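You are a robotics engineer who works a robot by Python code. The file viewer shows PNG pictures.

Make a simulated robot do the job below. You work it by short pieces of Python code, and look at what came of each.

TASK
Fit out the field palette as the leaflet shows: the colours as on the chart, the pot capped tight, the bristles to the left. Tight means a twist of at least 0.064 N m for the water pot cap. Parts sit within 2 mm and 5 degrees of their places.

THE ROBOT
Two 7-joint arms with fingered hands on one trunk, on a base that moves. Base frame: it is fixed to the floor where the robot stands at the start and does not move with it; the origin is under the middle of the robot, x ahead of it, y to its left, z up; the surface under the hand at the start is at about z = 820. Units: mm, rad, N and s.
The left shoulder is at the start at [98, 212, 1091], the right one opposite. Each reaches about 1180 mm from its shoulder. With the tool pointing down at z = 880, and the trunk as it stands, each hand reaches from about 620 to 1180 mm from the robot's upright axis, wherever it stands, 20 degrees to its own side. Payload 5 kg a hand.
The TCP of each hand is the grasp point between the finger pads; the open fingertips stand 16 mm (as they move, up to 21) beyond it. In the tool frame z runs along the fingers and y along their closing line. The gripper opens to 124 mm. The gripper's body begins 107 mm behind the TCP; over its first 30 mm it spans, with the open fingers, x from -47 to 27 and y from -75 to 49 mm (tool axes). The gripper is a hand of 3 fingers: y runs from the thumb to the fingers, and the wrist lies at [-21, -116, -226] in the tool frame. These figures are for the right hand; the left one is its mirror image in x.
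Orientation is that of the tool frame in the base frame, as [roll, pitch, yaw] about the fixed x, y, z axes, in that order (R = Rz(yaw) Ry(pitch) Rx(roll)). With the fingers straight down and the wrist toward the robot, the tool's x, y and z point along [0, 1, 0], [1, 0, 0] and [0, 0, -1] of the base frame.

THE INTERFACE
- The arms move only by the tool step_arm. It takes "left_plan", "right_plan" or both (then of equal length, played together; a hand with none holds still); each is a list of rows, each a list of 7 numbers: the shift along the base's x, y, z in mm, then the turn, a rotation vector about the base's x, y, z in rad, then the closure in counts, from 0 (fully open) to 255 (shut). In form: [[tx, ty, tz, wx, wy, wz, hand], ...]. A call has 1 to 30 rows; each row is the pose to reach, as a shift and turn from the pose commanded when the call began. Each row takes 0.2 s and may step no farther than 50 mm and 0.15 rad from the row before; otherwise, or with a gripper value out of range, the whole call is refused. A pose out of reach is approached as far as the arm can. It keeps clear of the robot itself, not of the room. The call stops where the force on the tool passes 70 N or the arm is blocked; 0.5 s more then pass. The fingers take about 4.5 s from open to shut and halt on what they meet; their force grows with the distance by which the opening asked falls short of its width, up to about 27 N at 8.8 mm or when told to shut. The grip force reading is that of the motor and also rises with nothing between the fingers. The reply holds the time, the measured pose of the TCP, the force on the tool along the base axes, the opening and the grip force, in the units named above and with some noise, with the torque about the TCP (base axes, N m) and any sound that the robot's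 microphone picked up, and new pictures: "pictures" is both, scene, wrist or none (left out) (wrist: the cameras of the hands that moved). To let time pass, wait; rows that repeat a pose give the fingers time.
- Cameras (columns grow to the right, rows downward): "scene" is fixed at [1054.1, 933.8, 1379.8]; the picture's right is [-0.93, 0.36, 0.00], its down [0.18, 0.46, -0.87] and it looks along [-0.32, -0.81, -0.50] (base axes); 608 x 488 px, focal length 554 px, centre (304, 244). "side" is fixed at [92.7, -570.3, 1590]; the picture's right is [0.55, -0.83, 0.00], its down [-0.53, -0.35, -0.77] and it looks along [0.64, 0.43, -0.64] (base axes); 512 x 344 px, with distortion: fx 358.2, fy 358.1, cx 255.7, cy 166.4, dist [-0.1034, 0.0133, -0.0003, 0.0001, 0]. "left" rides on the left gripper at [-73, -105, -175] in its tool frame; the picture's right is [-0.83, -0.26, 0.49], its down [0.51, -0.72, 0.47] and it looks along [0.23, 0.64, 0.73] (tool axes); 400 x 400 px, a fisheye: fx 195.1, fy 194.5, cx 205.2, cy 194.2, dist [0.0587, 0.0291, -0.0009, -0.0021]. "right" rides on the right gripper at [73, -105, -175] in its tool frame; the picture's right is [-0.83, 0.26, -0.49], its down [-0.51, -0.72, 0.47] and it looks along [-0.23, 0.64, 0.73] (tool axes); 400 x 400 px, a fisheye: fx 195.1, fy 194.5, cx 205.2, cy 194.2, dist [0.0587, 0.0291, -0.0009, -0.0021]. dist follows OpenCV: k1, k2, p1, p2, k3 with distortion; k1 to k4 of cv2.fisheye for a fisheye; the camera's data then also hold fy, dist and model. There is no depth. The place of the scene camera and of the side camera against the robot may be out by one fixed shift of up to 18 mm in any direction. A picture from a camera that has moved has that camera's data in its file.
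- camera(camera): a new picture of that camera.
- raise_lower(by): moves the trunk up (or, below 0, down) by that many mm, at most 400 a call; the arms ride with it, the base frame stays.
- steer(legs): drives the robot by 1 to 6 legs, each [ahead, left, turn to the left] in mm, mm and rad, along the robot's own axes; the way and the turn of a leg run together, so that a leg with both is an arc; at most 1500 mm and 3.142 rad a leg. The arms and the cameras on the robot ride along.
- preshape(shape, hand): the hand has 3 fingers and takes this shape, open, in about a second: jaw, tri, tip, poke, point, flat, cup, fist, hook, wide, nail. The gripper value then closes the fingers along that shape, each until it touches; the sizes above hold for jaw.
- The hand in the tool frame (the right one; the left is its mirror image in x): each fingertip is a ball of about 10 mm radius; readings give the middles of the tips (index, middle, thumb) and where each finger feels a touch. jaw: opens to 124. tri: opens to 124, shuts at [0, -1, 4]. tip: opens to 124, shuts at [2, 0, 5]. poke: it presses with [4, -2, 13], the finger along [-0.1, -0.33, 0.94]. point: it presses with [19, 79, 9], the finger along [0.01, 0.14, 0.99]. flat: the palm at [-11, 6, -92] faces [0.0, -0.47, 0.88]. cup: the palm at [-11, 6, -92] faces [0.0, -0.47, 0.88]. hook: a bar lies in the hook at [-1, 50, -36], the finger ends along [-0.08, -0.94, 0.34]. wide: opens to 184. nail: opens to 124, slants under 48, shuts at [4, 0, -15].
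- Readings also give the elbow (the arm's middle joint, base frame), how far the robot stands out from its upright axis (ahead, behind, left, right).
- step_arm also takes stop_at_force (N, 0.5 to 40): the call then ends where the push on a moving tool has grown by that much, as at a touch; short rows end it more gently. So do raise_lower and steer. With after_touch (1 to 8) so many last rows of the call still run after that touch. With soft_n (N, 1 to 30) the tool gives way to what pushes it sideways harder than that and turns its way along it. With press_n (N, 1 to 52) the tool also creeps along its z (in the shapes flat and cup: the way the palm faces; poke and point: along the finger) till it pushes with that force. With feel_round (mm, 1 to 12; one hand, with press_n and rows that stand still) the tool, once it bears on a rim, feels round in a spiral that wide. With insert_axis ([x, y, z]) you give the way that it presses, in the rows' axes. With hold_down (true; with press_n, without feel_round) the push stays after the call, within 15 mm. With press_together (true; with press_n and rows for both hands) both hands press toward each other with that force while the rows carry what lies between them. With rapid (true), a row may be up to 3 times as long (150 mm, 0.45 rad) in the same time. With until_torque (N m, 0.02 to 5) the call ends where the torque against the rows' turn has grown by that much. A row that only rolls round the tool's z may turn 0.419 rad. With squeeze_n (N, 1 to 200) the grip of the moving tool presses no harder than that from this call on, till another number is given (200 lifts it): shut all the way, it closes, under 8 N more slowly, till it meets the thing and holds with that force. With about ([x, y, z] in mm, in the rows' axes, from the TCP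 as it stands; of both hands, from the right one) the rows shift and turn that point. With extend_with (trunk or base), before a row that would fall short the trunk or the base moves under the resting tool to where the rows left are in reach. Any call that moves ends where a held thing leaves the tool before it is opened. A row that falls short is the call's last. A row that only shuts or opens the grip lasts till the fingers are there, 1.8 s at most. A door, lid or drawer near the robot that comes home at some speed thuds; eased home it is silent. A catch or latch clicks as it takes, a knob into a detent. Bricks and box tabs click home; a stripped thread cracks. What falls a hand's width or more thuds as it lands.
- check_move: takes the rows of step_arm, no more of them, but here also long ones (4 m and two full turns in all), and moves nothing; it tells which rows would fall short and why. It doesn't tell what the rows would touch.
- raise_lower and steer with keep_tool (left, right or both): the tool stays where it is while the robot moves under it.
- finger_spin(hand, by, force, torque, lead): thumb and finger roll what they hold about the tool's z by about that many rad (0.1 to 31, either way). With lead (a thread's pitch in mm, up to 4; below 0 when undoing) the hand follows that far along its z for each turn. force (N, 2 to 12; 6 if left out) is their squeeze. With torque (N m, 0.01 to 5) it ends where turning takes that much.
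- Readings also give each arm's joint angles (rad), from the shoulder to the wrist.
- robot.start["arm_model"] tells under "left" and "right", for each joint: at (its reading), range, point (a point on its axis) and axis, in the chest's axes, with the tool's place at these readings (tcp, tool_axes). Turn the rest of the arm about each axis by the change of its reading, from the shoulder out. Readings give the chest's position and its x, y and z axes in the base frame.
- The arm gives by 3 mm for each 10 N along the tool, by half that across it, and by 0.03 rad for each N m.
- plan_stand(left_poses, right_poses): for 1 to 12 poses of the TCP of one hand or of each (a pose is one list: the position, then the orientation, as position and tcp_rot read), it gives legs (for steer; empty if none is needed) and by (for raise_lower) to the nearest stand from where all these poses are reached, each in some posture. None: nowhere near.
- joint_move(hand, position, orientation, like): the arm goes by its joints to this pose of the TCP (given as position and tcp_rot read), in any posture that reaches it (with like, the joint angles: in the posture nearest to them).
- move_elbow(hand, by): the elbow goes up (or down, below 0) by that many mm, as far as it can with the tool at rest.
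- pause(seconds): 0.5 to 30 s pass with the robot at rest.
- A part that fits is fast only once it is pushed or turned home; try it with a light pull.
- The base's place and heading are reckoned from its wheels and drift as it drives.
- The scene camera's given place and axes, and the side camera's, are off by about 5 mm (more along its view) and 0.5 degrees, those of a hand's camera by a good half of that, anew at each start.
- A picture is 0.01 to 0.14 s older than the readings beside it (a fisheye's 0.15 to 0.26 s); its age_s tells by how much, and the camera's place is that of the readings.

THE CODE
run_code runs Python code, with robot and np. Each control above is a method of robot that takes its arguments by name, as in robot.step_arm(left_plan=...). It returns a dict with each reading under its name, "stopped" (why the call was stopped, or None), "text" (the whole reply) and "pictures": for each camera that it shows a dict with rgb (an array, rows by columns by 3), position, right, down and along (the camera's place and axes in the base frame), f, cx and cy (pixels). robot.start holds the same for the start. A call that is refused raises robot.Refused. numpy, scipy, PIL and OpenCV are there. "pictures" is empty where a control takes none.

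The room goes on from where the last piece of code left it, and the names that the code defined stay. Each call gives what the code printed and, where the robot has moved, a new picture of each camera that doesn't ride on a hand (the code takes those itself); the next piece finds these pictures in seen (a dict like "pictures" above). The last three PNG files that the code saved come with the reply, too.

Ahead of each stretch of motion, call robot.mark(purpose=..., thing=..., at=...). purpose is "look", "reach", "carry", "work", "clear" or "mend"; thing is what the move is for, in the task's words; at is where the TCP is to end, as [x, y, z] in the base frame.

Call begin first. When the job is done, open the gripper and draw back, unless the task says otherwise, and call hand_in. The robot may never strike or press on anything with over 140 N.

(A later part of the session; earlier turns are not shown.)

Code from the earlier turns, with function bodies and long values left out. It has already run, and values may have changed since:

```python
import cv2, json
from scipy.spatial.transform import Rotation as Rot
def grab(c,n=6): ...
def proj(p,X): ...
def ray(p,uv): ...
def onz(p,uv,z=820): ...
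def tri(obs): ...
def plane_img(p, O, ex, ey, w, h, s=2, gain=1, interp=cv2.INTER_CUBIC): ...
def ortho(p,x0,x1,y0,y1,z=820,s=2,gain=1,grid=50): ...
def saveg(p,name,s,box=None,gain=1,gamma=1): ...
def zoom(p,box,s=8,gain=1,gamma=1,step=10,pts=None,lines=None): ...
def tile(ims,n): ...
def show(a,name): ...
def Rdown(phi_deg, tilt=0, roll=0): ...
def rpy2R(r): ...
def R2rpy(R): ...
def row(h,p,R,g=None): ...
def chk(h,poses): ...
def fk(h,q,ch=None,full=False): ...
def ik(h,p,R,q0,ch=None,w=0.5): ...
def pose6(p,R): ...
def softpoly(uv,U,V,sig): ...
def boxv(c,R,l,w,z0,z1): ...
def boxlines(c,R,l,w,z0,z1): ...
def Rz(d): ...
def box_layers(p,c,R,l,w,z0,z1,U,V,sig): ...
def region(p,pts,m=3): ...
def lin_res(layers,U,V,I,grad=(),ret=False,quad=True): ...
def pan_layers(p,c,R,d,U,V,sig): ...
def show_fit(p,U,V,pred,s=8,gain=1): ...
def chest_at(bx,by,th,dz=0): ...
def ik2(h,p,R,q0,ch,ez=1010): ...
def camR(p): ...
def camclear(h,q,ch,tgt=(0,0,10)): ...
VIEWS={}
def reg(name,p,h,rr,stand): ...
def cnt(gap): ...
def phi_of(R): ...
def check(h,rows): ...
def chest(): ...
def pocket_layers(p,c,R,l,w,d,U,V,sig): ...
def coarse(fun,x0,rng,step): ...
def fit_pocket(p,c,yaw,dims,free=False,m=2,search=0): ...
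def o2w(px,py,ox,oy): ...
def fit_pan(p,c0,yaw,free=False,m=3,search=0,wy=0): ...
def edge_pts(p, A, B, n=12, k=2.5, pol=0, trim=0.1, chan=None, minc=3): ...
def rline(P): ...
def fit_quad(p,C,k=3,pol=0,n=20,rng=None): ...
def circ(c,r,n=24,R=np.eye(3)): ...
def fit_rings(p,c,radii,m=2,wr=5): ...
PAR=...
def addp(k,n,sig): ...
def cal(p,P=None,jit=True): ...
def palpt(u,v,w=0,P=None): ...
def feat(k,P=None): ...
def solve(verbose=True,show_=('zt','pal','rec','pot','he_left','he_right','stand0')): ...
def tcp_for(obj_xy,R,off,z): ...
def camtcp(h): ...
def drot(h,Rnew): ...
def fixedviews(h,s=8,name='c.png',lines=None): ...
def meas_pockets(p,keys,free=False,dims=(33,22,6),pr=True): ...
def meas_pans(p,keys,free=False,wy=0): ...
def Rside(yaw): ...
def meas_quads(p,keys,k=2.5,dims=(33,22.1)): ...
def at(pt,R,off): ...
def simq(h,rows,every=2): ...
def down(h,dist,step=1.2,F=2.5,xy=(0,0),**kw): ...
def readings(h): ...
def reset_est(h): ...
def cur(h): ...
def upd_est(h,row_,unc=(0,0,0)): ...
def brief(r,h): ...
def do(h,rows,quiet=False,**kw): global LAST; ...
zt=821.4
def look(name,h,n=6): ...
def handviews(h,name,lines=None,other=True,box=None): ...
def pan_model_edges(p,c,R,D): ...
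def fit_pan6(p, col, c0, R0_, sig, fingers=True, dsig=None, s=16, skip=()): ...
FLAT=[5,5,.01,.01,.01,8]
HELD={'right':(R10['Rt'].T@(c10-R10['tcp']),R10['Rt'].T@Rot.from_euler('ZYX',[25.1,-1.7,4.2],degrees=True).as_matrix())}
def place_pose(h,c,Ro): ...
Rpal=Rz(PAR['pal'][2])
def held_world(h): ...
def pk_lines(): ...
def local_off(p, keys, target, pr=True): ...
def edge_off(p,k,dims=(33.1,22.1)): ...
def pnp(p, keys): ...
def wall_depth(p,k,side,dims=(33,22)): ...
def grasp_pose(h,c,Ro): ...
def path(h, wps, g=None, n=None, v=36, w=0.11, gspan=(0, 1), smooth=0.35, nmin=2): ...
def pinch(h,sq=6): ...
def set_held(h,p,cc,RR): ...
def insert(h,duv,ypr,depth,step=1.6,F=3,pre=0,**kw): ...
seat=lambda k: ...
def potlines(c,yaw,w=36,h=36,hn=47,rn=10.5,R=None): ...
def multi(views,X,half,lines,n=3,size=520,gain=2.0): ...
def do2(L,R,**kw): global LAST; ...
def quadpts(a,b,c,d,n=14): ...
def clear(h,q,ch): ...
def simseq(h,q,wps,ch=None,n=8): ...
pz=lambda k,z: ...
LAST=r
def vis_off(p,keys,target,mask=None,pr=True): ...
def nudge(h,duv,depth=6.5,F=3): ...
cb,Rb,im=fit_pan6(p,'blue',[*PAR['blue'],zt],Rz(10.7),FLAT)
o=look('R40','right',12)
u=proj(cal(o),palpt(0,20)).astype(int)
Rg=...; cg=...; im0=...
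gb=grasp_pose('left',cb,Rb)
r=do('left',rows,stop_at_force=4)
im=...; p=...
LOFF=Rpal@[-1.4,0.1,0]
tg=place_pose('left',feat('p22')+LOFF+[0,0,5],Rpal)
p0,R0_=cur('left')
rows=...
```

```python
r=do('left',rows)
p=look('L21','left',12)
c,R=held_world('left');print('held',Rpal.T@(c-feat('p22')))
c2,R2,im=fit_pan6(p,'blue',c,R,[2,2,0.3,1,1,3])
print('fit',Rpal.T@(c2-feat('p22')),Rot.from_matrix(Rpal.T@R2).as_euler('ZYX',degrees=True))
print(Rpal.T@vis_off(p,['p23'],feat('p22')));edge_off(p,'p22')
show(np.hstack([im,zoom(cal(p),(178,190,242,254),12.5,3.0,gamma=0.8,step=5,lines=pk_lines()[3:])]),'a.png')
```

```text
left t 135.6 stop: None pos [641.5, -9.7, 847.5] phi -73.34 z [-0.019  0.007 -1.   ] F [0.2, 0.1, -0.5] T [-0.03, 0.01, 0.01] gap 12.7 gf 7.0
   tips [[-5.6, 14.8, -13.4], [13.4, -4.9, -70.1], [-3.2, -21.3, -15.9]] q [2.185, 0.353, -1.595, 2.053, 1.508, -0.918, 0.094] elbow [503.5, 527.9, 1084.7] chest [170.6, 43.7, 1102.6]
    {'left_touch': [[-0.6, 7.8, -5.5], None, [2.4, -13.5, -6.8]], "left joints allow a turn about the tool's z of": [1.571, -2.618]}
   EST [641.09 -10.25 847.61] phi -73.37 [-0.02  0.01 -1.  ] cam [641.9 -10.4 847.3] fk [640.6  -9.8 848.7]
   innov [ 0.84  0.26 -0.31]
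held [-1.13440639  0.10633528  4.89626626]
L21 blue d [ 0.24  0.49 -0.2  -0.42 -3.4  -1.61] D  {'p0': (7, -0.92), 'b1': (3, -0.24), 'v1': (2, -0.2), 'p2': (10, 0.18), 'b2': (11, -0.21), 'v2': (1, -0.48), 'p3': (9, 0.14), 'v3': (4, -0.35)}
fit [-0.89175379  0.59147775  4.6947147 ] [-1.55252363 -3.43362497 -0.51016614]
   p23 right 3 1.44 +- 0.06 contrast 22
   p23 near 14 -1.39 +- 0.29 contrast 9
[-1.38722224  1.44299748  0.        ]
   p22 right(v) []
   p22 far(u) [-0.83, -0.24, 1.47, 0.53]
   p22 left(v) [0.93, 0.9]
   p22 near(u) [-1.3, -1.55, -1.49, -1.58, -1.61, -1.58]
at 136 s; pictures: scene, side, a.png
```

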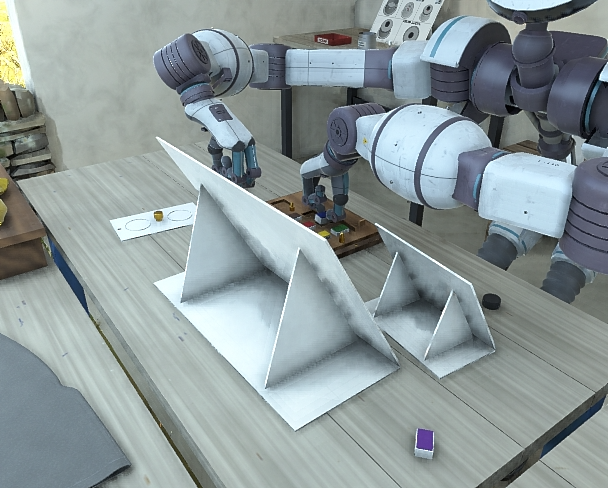

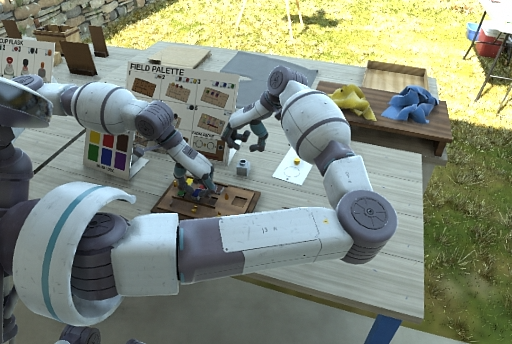

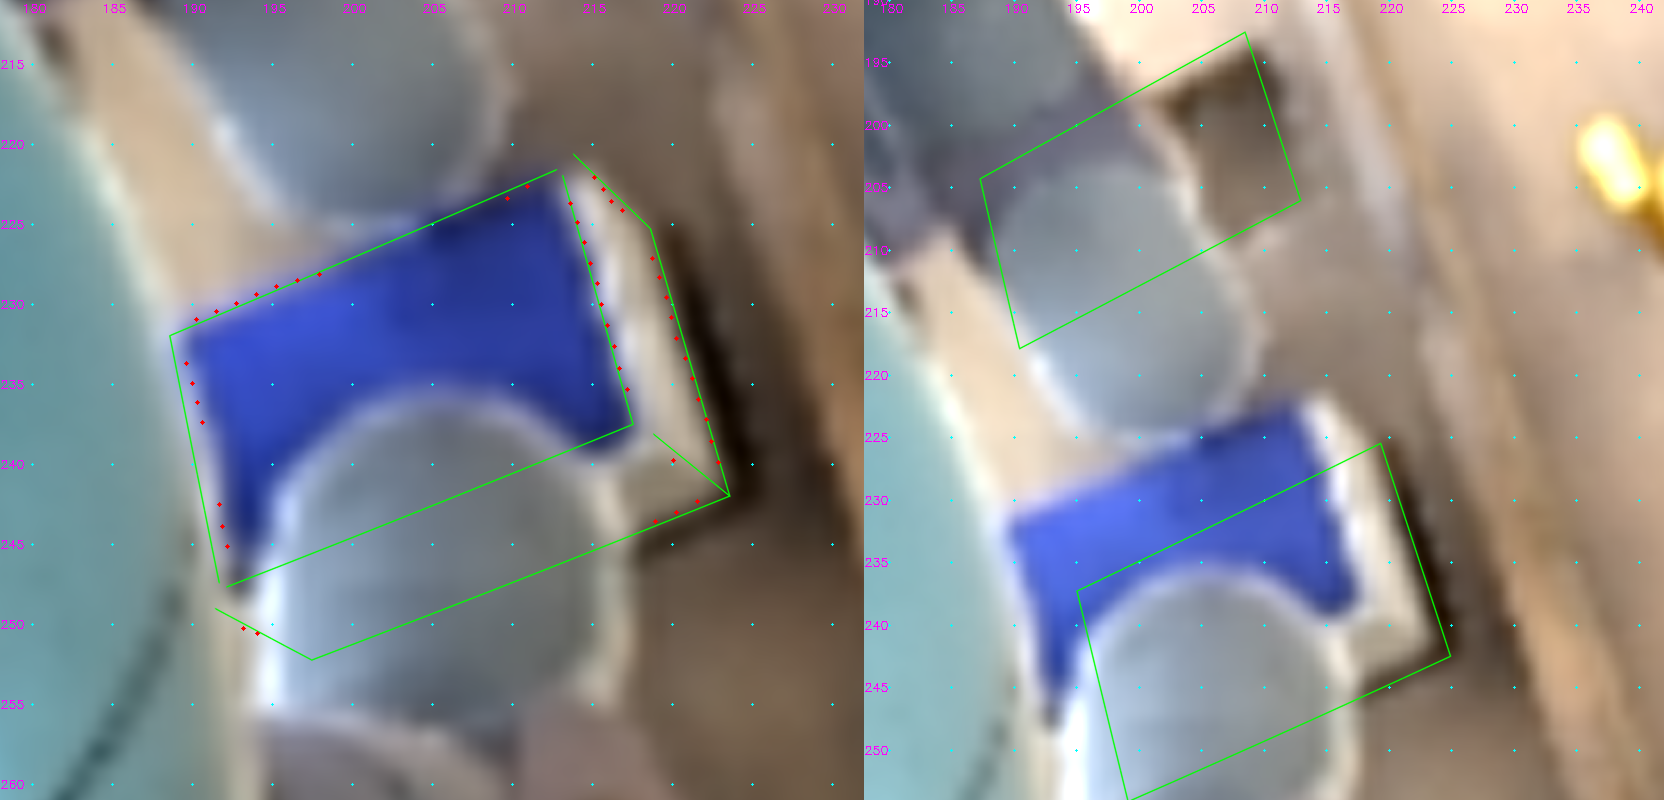

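```python
for n in ['L12','L13','L14','L16','L17','L18']:
    try: print(n,VIEWS[n]['tcp'].round(1),(Rpal.T@vis_off(VIEWS[n],['p22'],feat('p21'),pr=False)).round(2))
    except Exception as e: print(n,e)
# rib's near/top edge as a u gauge
def ribu(p,v0,v1):
    q=cal(p);us=np.arange(-60,-36,0.25);prof=[]
    for u in us:
        X=np.array([palpt(u,v,10) for v in np.linspace(v0,v1,20)]);uv=proj(q,X).astype(np.float32)
        prof.append(cv2.remap(q['rgb'].mean(2).astype(np.float32),uv[None,:,0],uv[None,:,1],cv2.INTER_CUBIC).mean())
    return us,np.array(prof)
im=np.full((500,1000,3),255,np.uint8)
for n,vv,col in (('L12',50,(255,0,0)),('L17',50,(0,160,0)),('L18',50,(0,0,255)),('L21',0,(0,0,0))):
    us,pr=ribu(VIEWS[n],vv-8,vv+8)
    cv2.polylines(im,[np.c_[(us+60)*40,500-pr*4].astype(np.int32)],False,col,1,cv2.LINE_AA)
for u in range(-60,-35,2): cv2.putText(im,str(u),((u+60)*40,495),0,0.4,(0,0,0));cv2.line(im,((u+60)*40,0),((u+60)*40,480),(220,220,220))
show(im,'a.png')
```

```text
L12 [631.1  38.1 849. ] [0.35 1.19 0.  ]
L13 [630.5  37.9 842.5] [0.01 0.69 0.  ]
L14 [629.8  38.2 841.1] [0.29 0.85 0.  ]
L16 [628.9  37.9 840.8] [-0.55  0.82  0.  ]
L17 [628.   37.5 839.1] [-0.88  0.04  0.  ]
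L18 [628.1  37.5 839.9] [-0.32 -0.32  0.  ]
at 136 s; pictures: a.png
```

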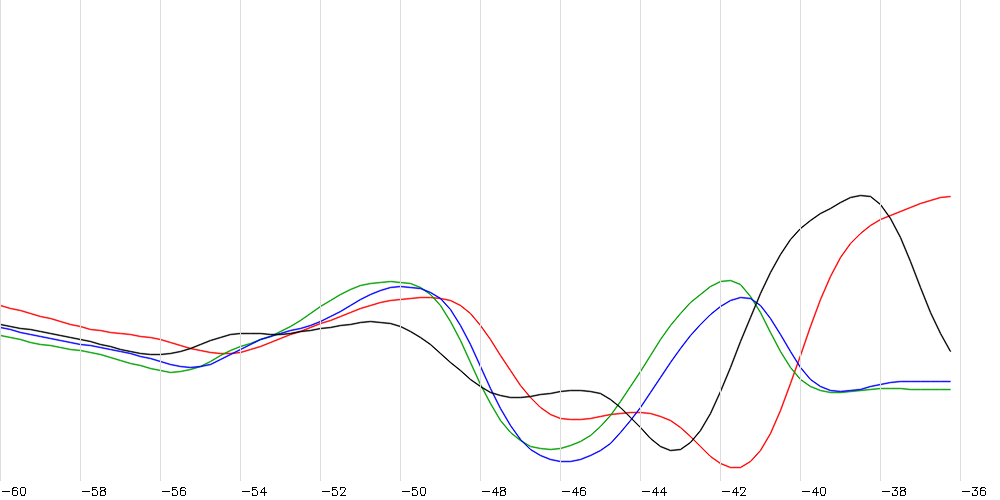

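```python
set_held('left',VIEWS['L21'],c2,R2)
r=insert('left',(-1.25,0.55),(0.8,3.0,0),8.8,step=1.5,F=2.5,pre=1)
print(held_world('left')[0]-feat('p22'))
p=handviews('left','L22',lines=seat('p22'),other=False)
fixedviews('left',9,lines=seat('p22'))
```

```text
left t 137.3 stop: None pos [640.2, -9.0, 839.7] phi -72.54 z [-0.066 -0.    -0.998] F [0.0, -0.5, 0.4] T [0.02, 0.04, 0.04] gap 12.7 gf 7.0
   tips [[-5.6, 14.8, -13.4], [13.4, -4.9, -70.1], [-3.2, -21.3, -15.9]] q [2.164, 0.353, -1.595, 2.033, 1.536, -0.923, 0.089] elbow [502.5, 527.7, 1072.8] chest [170.7, 43.8, 1102.6]
    {'left_touch': [[0.8, 8.1, -7.3], None, [2.4, -13.3, -6.8]], "left joints allow a turn about the tool's z of": [1.396, -3.142]}
   EST [639.89  -9.88 838.93] phi -72.60 [-0.068 -0.003 -0.998] cam [639.2 -10.1 838.8] fk [640.3  -8.8 839.7]
   innov [-0.25  0.41  0.45]
[-2.41446338  0.67424441 -3.98844694]
at 137 s; pictures: scene, side, a.png, c.png
```

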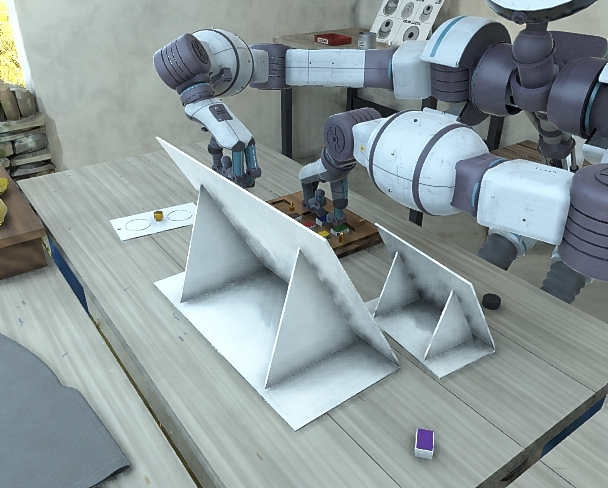

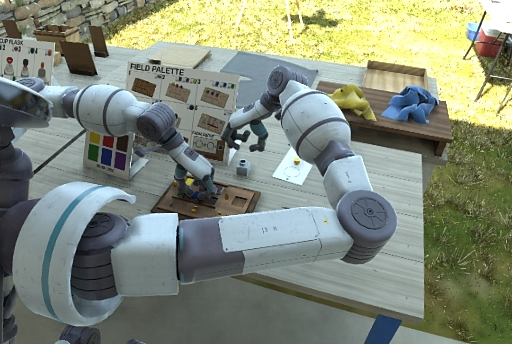

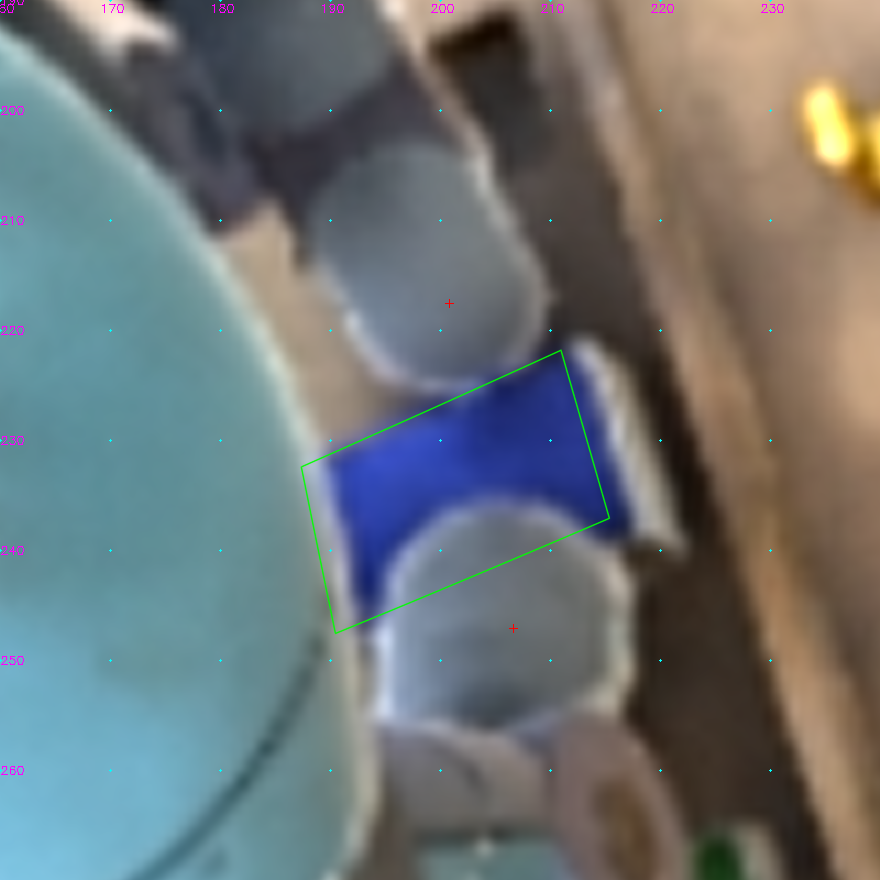

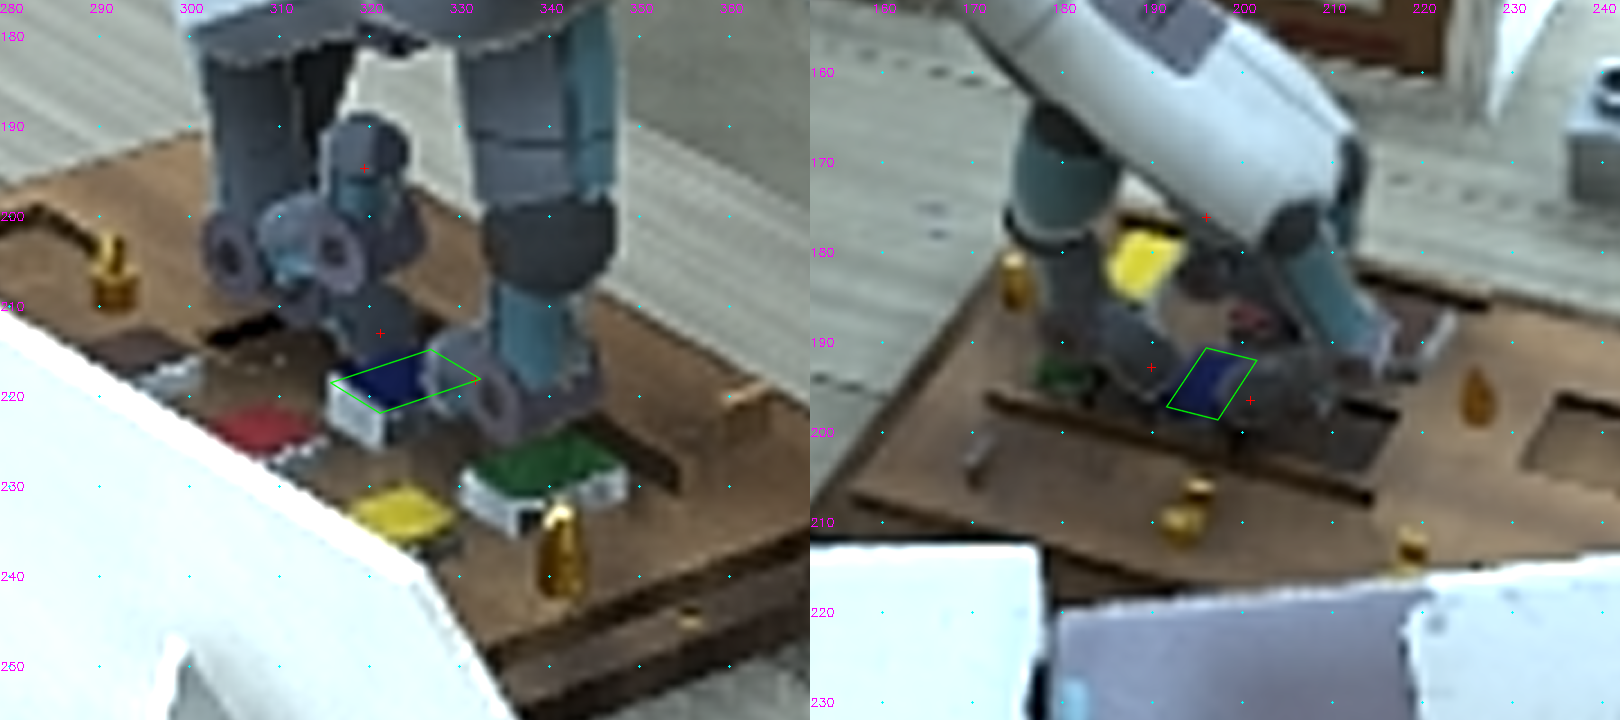

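```python
robot.mark(purpose='clear',thing='blue pan',at=[640,-10,840])
r=do('left',[[0,0,0,0,0,0,cnt(27)],[0,0,1.5,0,0,0,cnt(27)]])
p=look('L23','left',10)
cb3,Rb3,im0=fit_pan6(p,'blue',feat('p22')-[2.3,-0.4,5.6],Rpal,FLAT,skip=('b0','b1','b2','b3','v0','v1','v2','v3','p0'))
print('blue in left frame',Rpal.T@(cb3-feat('p22')),Rot.from_matrix(Rb3).as_euler('ZYX',degrees=True),Rpal.T@vis_off(p,['p23'],feat('p22')))
show(im0,'a.png')
gp=grasp_pose('left',[749.8,553,zt],Rz(55.4));print(gp[0])
p0,R0_=cur('left');q=np.array(LAST['left_joint angles'])
simseq('left',q,[('up',(p0+[0,0,35],R0_)),('a',((620,110,950),Rdown(-68))),('b',((605,250,1005),Rdown(-60))),('c',((605,440,1005),Rdown(-48))),('d',((715,555,955),Rdown(-36))),('over',(gp[0]+[0,0,50],gp[1])),('g',gp)])
print()
simseq('left',q,[('up',(p0+[0,0,35],R0_)),('a',((600,130,930),Rdown(-70))),('b',((565,260,955),Rdown(-66))),('c',((545,450,965),Rdown(-56))),('d',((650,560,945),Rdown(-44))),('over',(gp[0]+[0,0,60],gp[1])),('g',gp)])
```

```text
left t 138.9 stop: None pos [639.8, -8.4, 840.2] phi -72.65 z [-0.064 -0.001 -0.998] F [-0.4, -0.4, -0.9] T [0.0, -0.05, 0.01] gap 26.6 gf 0.1
   tips [[-4.3, 22.5, -14.1], [13.0, -4.1, -56.8], [-1.4, -25.0, -15.6]] q [2.166, 0.353, -1.595, 2.035, 1.538, -0.923, 0.089] elbow [505.3, 530.0, 1077.0] chest [170.6, 43.8, 1102.6]
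    {"left joints allow a turn about the tool's z of": [1.396, -3.142]}
   EST [639.78  -9.71 840.29] phi -72.60 [-0.066 -0.002 -0.998] cam [639.   -9.7 839.4] fk [639.3  -9.  840.6]
   innov [-0.49  0.81 -0.63]
L23 blue d [ 0.74 -0.36 -0.    0.   -0.    0.38] D  {'p1': (4, -0.21), 'p2': (10, -0.01), 'p3': (17, -0.05)}
   p23 right 3 0.34 +- 0.12 contrast 24
   p23 near 14 -0.61 +- 0.32 contrast 9
blue in left frame [-1.38567302  0.59959363 -5.60003912] [14.87931105 -0.00000978  0.00005637] [-0.60961796  0.33689542  0.        ]
[752.08137301 551.65386367 824.1537709 ]
up [ 2.2   0.35 -1.56  2.03  1.6  -0.95  0.09] 0.0 [ 503.  529. 1095.] {'chart': (35, 'fa'), 'leaf': (161, 'fa'), 'table': (83, 'kn')} (-16, 106)
a [ 2.29  0.63 -1.46  2.18  1.7  -1.01  0.03] 0.0 [ 409.  625. 1131.] {'chart': (66, 'fa'), 'leaf': (180, 'fa'), 'table': (123, 'kn')} (-8, 107)
b [ 2.33  0.92 -1.38  2.19  1.87 -1.12 -0.1 ] 0.0 [ 288.  694. 1139.] {'chart': (82, 'pip'), 'leaf': (207, 'pip'), 'table': (196, 'kn')} (7, 107)
c [ 2.29  1.2  -1.37  2.06  1.94 -1.2  -0.32] 0.0 [ 157.  726. 1118.] {'chart': (57, 'pip'), 'leaf': (152, 'pip'), 'table': (227, 'ua')} (29, 103)
d [ 2.23  1.11 -1.42  1.71  1.85 -1.14 -0.39] 0.0 [ 205.  720. 1104.] {'chart': (51, 'pip'), 'leaf': (67, 'pip'), 'table': (194, 'kn')} (31, 102)
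over [ 2.15  1.04 -1.48  1.66  1.76 -1.02 -0.33] 0.0 [ 235.  713. 1081.] {'chart': (94, 'cam'), 'leaf': (64, 'kn'), 'table': (113, 'kn')} (19, 105)
g [ 2.09  1.04 -1.5   1.65  1.74 -0.95 -0.35] 0.0 [ 235.  713. 1064.] {'chart': (69, 'cam'), 'leaf': (65, 'kn'), 'table': (63, 'kn')} (16, 106)

up [ 2.2   0.35 -1.56  2.03  1.6  -0.95  0.09] 0.0 [ 503.  529. 1095.] {'chart': (35, 'fa'), 'leaf': (161, 'fa'), 'table': (83, 'kn')} (-16, 106)
a [ 2.26  0.69 -1.48  2.23  1.7  -1.   -0.03] 0.0 [ 386.  643. 1118.] {'chart': (65, 'fa'), 'leaf': (180, 'fa'), 'table': (120, 'kn')} (-4, 107)
b [ 2.26  1.   -1.41  2.28  1.87 -1.08 -0.23] 0.0 [ 253.  708. 1114.] {'chart': (78, 'pip'), 'leaf': (213, 'pip'), 'table': (172, 'kn')} (15, 106)
c [ 2.23  1.33 -1.38  2.15  2.02 -1.19 -0.52] 0.0 [  98.  729. 1104.] {'chart': (56, 'pip'), 'leaf': (188, 'pip'), 'table': (195, 'kn')} (43, 98)
d [ 2.21  1.22 -1.41  1.81  1.94 -1.17 -0.56] 0.0 [ 150.  728. 1099.] {'chart': (8, 'pip'), 'leaf': (110, 'pip'), 'table': (184, 'kn')} (45, 97)
over [ 2.17  1.04 -1.48  1.66  1.77 -1.03 -0.33] 0.0 [ 235.  713. 1086.] {'chart': (77, 'pip'), 'leaf': (63, 'kn'), 'table': (123, 'kn')} (20, 105)
g [ 2.09  1.04 -1.51  1.65  1.74 -0.95 -0.36] 0.0 [ 235.  713. 1065.] {'chart': (69, 'cam'), 'leaf': (64, 'kn'), 'table': (63, 'kn')} (15, 106)
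at 139 s; pictures: scene, side, a.png
```

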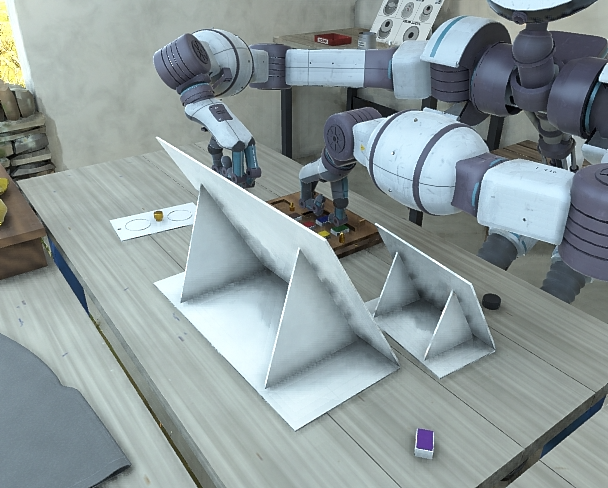

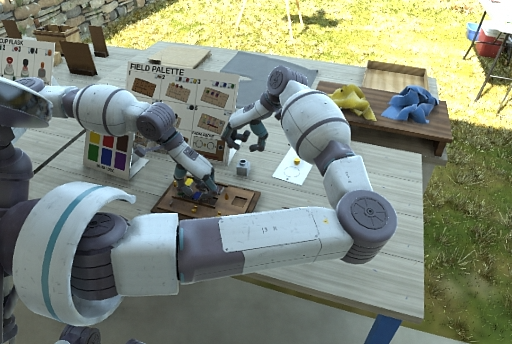

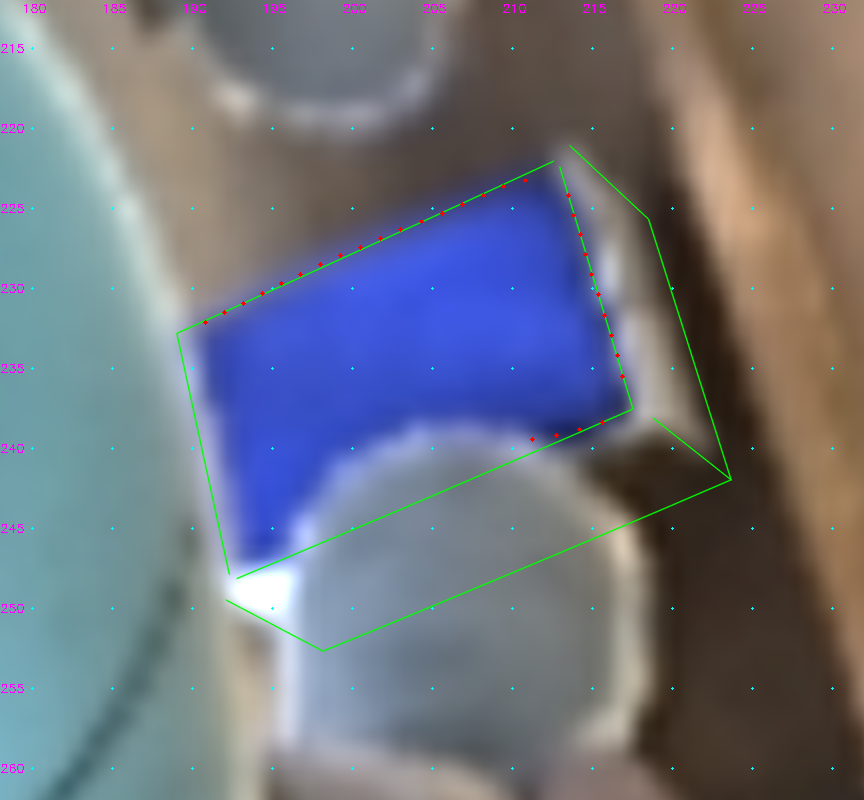

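```python
robot.mark(purpose='reach',thing='purple pan',at=[float(v) for v in gp[0]])
p0,R0_=cur('left')
RT=[((620,110,955),Rdown(-68)),((608,250,1010),Rdown(-60)),((618,440,1018),Rdown(-48)),((715,558,975),Rdown(-36))]
rows=path('left',[(p0+[0,0,35],R0_,17)]+[(a,b,44) for a,b in RT]+[(gp[0]+[-3,2,65],gp[1],40),(gp[0]+[0,0,17],gp[1],20)],g=cnt(33),gspan=(0.3,0.7),smooth=0.7)
print(len(rows),check('left',rows),np.abs(np.diff(np.array(rows)[:,:3],axis=0)).max(),np.linalg.norm(np.diff(np.array(rows)[:,:3],axis=0),axis=1).max())
r=do('left',rows)
p=look('L24','left',10)
cp,Rp_,im=fit_pan6(p,'purple',[750,553,zt],Rz(55.4),FLAT)
print(cp,Rot.from_matrix(Rp_).as_euler('ZYX',degrees=True));show(im,'b.png')
o=look('R41','right',12);u=proj(cal(o),palpt(0,20)).astype(int)
show(zoom(cal(o),(u[0]-50,u[1]-35,u[0]+50,u[1]+45),9,2.2,lines=sum([seat(k) for k in('p11','p12','p13','p21','p22')],[])),'c.png')
```

```text
23 every row is in reach 42.76091759430773 42.86002929189278
left t 144.0 stop: None pos [751.9, 551.8, 841.2] phi -31.64 z [-0.03  -0.009 -1.   ] F [0.0, -0.4, 0.9] T [0.03, -0.04, 0.0] gap 32.8 gf 0.0
   tips [[-3.9, 25.8, -15.3], [13.0, -4.1, -56.8], [-1.7, -26.7, -17.2]] q [2.115, 1.04, -1.504, 1.649, 1.752, -0.983, -0.351] elbow [236.2, 713.5, 1070.4] chest [171.0, 43.4, 1102.7]
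    {"left joints allow a turn about the tool's z of": [2.618, -3.142]}
   EST [752.14 551.62 841.1 ] phi -31.69 [-0.03  -0.009 -1.   ] cam [752.7 551.3 840.8] fk [751.9 552.3 841.6]
   innov [ 0.19 -0.11 -0.17]
L24 purple d [-1.07  1.1  -0.   -0.   -0.    1.21] D  {'p0': (3, -0.47), 'p1': (6, 0.03), 'b1': (7, -0.3), 'p2': (10, -0.02), 'b2': (6, -0.19), 'v2': (3, 0.3), 'p3': (16, -0.21)}
[748.49319894 552.74427002 821.39973985] [56.60505687 -0.00003583 -0.00005271]
at 144 s; pictures: scene, side, b.png, c.png
```

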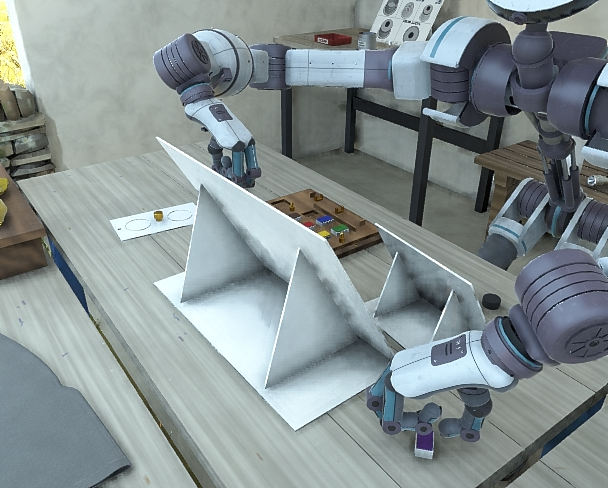

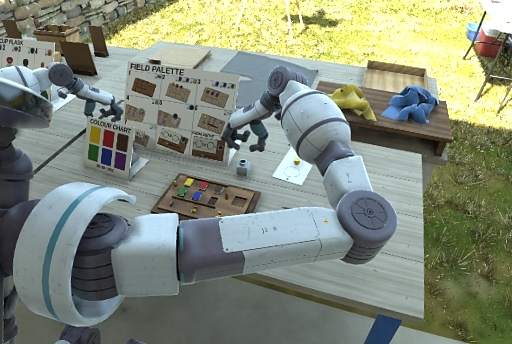

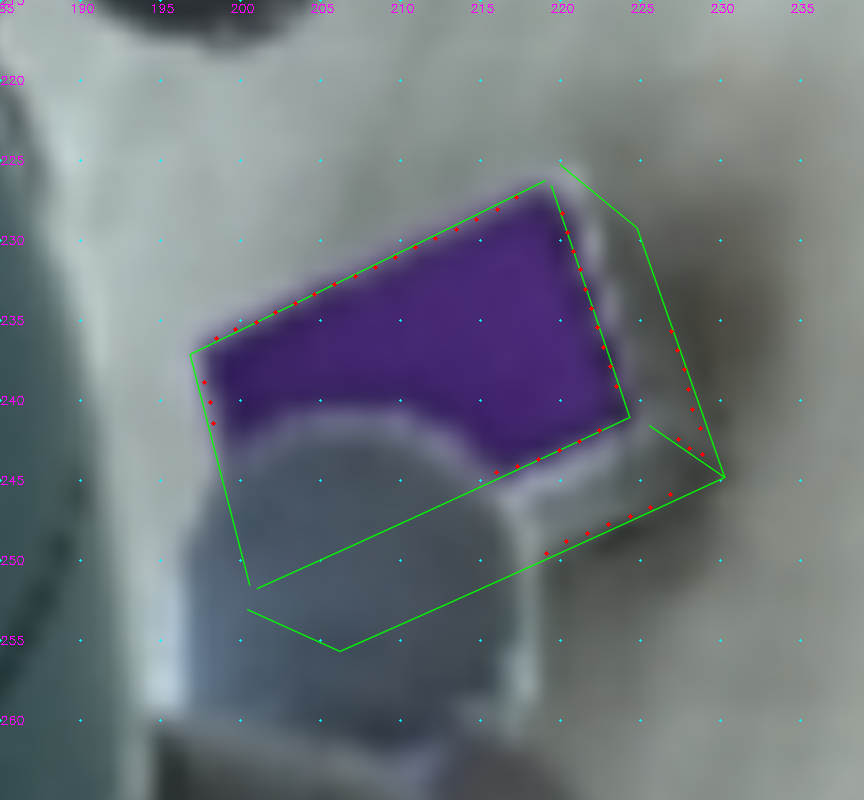

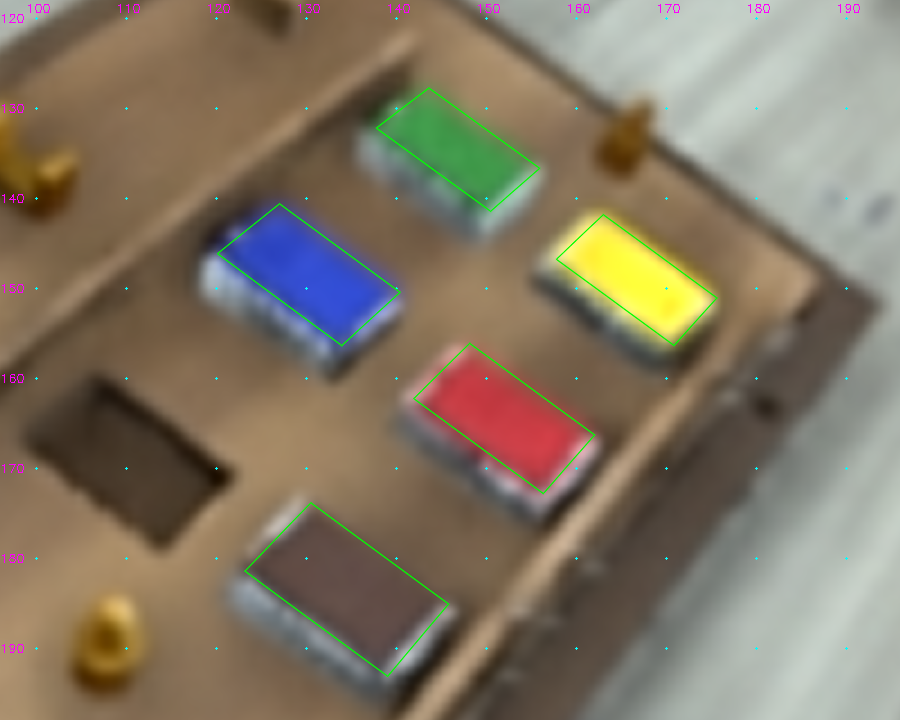

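```python
gp=grasp_pose('left',cp,Rp_)
robot.mark(purpose='reach',thing='purple pan',at=[float(v) for v in gp[0]])
rows=path('left',[(gp[0]+[0,0,8],gp[1],5),(gp[0]-[0,0,0.3],gp[1],5)])
r=do('left',rows,stop_at_force=4)
if not r['stopped']:
    ok=pinch('left',7)
    p=look('L25','left',10)
    cp2,Rp2,im=fit_pan6(p,'purple',cp,Rp_,FLAT)
    print(ok,cp2,Rot.from_matrix(Rp2).as_euler('ZYX',degrees=True));show(im,'b.png')
    set_held('left',p,cp2,Rp2);print(HELD['left'])
    s_=look('scP','scene',6);t,R=cur('left')
    L=[[t+R@[24,y,z] for y in(-60,70)] for z in(0,-10,-20,-30,-40)]+[[t+R@[24,y,z] for z in(0,-40)] for y in range(-60,71,20)]
    show(np.hstack([zoom(cal(s_),(360,375,490,475),6.5,1.3,lines=l,step=0) for l in(None,L)]),'a.png')
```

```text
left t 145.3 stop: None pos [749.9, 550.9, 825.0] phi -30.25 z [-0.021 -0.011 -1.   ] F [-0.1, -0.1, 0.5] T [-0.01, -0.02, -0.01] gap 32.8 gf 0.0
   tips [[-3.9, 25.8, -15.3], [13.0, -4.1, -56.8], [-1.7, -26.7, -17.2]] q [2.091, 1.049, -1.506, 1.665, 1.723, -0.944, -0.323] elbow [228.1, 715.0, 1064.3] chest [171.2, 43.6, 1102.6]
    {"left joints allow a turn about the tool's z of": [2.618, -3.142]}
   EST [750.75 551.36 823.98] phi -30.35 [-0.022 -0.008 -1.   ] cam [751.3 551.3 823.7] fk [751.  551.3 826.6]
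   innov [-0.22 -0.34  0.49]
left t 147.2 stop: None pos [751.4, 552.0, 825.5] phi -30.25 z [-0.021 -0.011 -1.   ] F [-1.5, 1.3, 3.3] T [0.01, 0.01, -0.01] gap 13.5 gf 7.1
   tips [[-5.1, 16.2, -14.8], [13.1, -4.8, -66.3], [-2.6, -20.1, -15.7]] q [2.093, 1.049, -1.506, 1.665, 1.723, -0.944, -0.321] elbow [232.0, 712.2, 1064.8] chest [171.0, 43.4, 1102.7]
    {'left_mean force': [0.24, 0.07, 0.74], 'left_touch': [[-1.7, 8.3, -6.7], None, [0.2, -13.6, -8.6]], 'right_mean force': [0.04, -0.24, 0.08], "left joints allow a turn about the tool's z of": [2.618, -3.142]}
   EST [750.82 551.46 824.15] phi -30.32 [-0.022 -0.01  -1.   ] cam [750.8 551.6 824.1] fk [751.5 551.4 828.1]
   innov [0.33 0.44 0.81]
width 21.9 contact z [830.8, 832.9]
L25 purple d [ 0.2   0.33 -0.    0.    0.    0.15] D  {'p0': (2, -0.91), 'p1': (2, -0.71), 'v1': (1, -0.46), 'p2': (10, -0.04), 'b2': (10, 0.1), 'v2': (4, -0.06), 'p3': (11, 0.03), 'v3': (4, -0.16)}
True [748.33452451 553.09437096 821.39971482] [56.75329553  0.00003664  0.00000689]
(array([ 0.21502047, -2.93200296,  2.78702113]), array([[ 0.99849573,  0.05127279, -0.01942642],
       [ 0.05100132, -0.99859733, -0.01422117],
       [-0.02012833,  0.013209  , -0.99971014]]))
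at 147 s; pictures: scene, side, b.png, a.png
```

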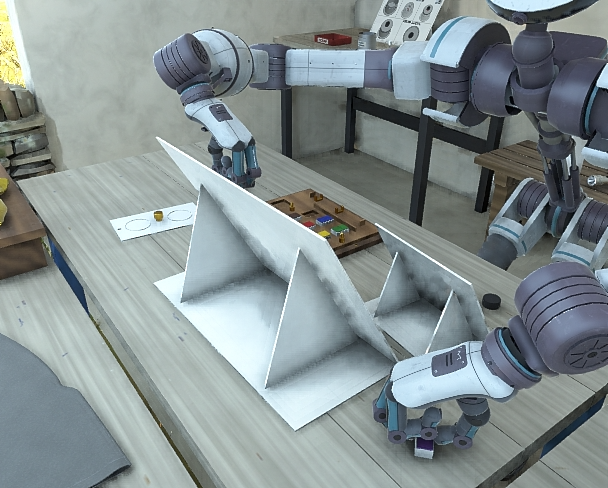

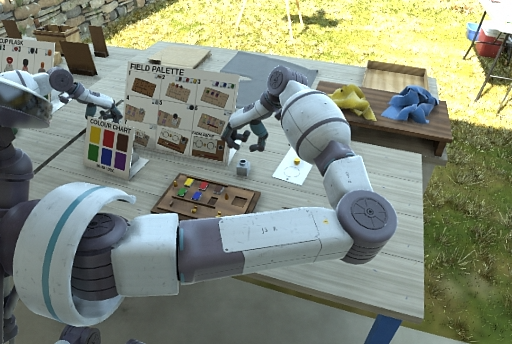

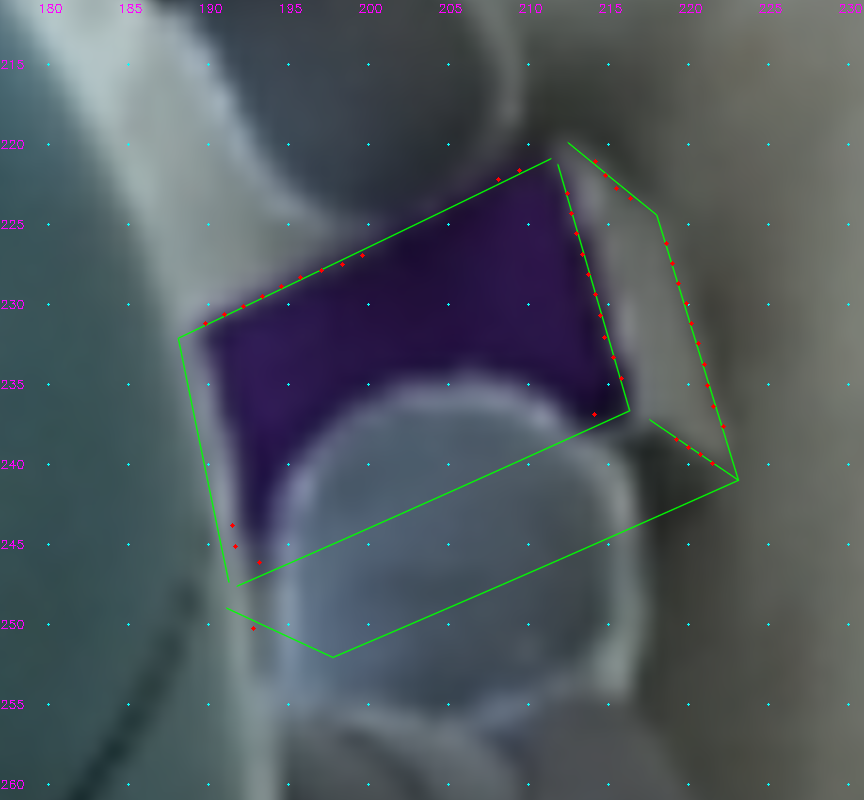

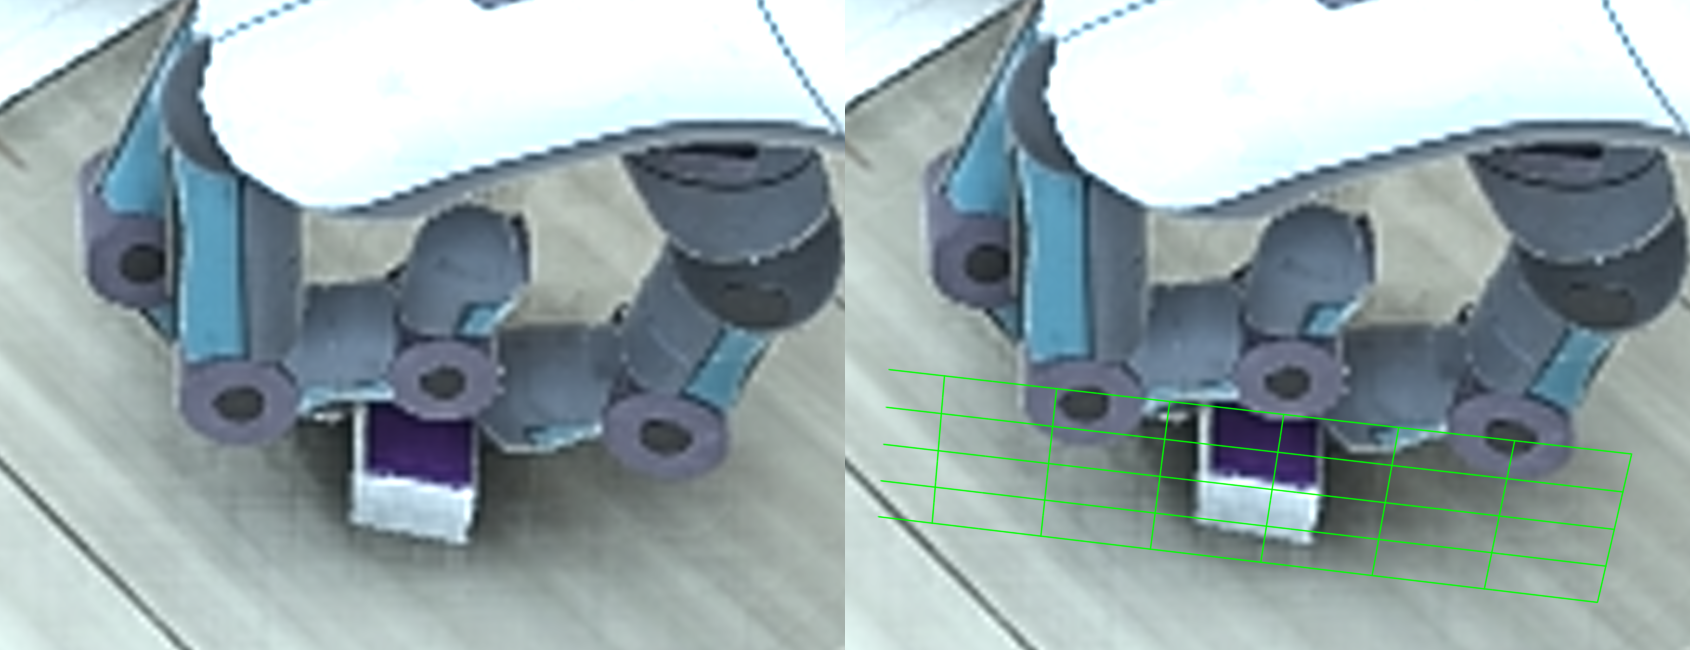

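```python
LOFF=Rpal@[-2.0,0.6,0]
tg=place_pose('left',feat('p23')+LOFF+[0,0,5],Rpal@Rot.from_euler('y',1.5,degrees=True).as_matrix());print(tg[0])
p0,R0_=cur('left')
wps=[(p0+[0,0,12],R0_,7),(p0+[-3,2,65],R0_,22)]+[(a,b,42) for a,b in RT[::-1][:3]]+[((628,80,945),Rdown(-69),42),(tg[0]+[-2,5,36],tg[1],36),(tg[0],tg[1],14)]
simseq('left',np.array(LAST['left_joint angles']),[(str(i),w[:2]) for i,w in enumerate(wps)])
robot.mark(purpose='carry',thing='purple pan',at=[float(v) for v in tg[0]-[0,0,9]])
rows=path('left',wps,smooth=0.7)
c_=check('left',rows);print(len(rows),c_)
if len(rows)<=30 and 'every' in c_:
    r=do('left',rows)
    p=look('L26','left',12)
    c,R=held_world('left');print('held',Rpal.T@(c-feat('p23')))
    c2,R2,im=fit_pan6(p,'purple',c,R,[2,2,0.3,1,1,3])
    print('fit',Rpal.T@(c2-feat('p23')),Rot.from_matrix(Rpal.T@R2).as_euler('ZYX',degrees=True))
    edge_off(p,'p23')
    show(np.hstack([im,zoom(cal(p),(150,140,270,260),800/120,3.0,gamma=0.8,step=10,lines=pk_lines()[3:])]),'a.png')
    try: print(Rpal.T@vis_off(p,['rec'],feat('p23')))
    except Exception as e: print(e)
```

```text
[652.67148725 -58.53075757 847.54432996]
0 [ 2.1   1.05 -1.5   1.67  1.73 -0.96 -0.32] 0.0 [ 231.  714. 1069.] {'chart': (68, 'cam'), 'leaf': (70, 'kn'), 'table': (68, 'kn')} (14, 106)
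1 [ 2.17  1.06 -1.48  1.67  1.76 -1.03 -0.3 ] 0.0 [ 229.  715. 1086.] {'chart': (74, 'cam'), 'leaf': (66, 'kn'), 'table': (81, 'kn')} (18, 106)
2 [ 2.25  1.1  -1.41  1.7   1.86 -1.17 -0.39] 0.0 [ 207.  720. 1111.] {'chart': (111, 'th'), 'leaf': (67, 'kn'), 'table': (138, 'kn')} (33, 102)
3 [ 2.31  1.17 -1.36  2.02  1.95 -1.22 -0.32] 0.0 [ 172.  724. 1124.] {'chart': (68, 'pip'), 'leaf': (72, 'pip'), 'table': (219, 'kn')} (30, 103)
4 [ 2.33  0.91 -1.38  2.18  1.88 -1.12 -0.1 ] 0.0 [ 290.  693. 1142.] {'chart': (68, 'pip'), 'leaf': (155, 'pip'), 'table': (230, 'ua')} (7, 107)
5 [ 2.29  0.56 -1.48  2.15  1.68 -1.    0.06] 0.0 [ 435.  603. 1132.] {'chart': (91, 'pip'), 'leaf': (206, 'pip'), 'table': (184, 'kn')} (-11, 106)
6 [ 2.23  0.25 -1.56  1.98  1.57 -0.95  0.14] 0.0 [ 528.  490. 1105.] {'chart': (63, 'fa'), 'leaf': (175, 'fa'), 'table': (122, 'kn')} (-20, 105)
7 [ 2.19  0.24 -1.6   1.97  1.51 -0.92  0.14] 0.0 [ 531.  485. 1085.] {'chart': (36, 'fa'), 'leaf': (160, 'fa'), 'table': (86, 'kn')} (-22, 105)
27 every row is in reach
left t 153.1 stop: None pos [654.0, -59.6, 847.6] phi -72.22 z [-0.044  0.002 -0.999] F [-0.3, 0.4, -0.3] T [-0.02, -0.03, 0.0] gap 12.3 gf 7.2
   tips [[-4.2, 14.4, -14.1], [13.1, -2.7, -71.3], [-1.4, -20.2, -16.2]] q [2.189, 0.243, -1.595, 1.974, 1.499, -0.92, 0.157] elbow [530.1, 487.0, 1086.4] chest [171.2, 43.5, 1102.3]
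    {'left_touch': [[-0.4, 8.4, -6.2], None, [2.5, -13.1, -5.9]], "left joints allow a turn about the tool's z of": [1.047, -2.967]}
   EST [652.82 -58.72 847.48] phi -72.31 [-0.043  0.003 -0.999] cam [652.3 -58.7 847.1] fk [653.1 -58.7 850.4]
   innov [ 0.49 -0.62 -0.22]
held [-1.9031366   0.37772365  4.93428307]
L26 purple d [-1.41  0.28 -0.01 -0.61 -0.41 -2.5 ] D  {'p0': (10, -0.08), 'p1': (2, 0.22), 'b1': (5, 0.19), 'p2': (10, -0.09), 'v2': (3, 0.57), 'p3': (6, 0.29), 'v3': (1, -0.97)}
fit [-3.31394241  0.64624189  4.94998542] [-2.21276015  0.78753821 -0.6260091 ]
   p23 right(v) [0.44]
   p23 far(u) [-1.46, 0.18, 1.0, 1.48]
   p23 left(v) [1.17, 1.12]
   p23 near(u) [-1.67]
Weights sum to zero, can't be normalized
at 153 s; pictures: scene, side, a.png
```

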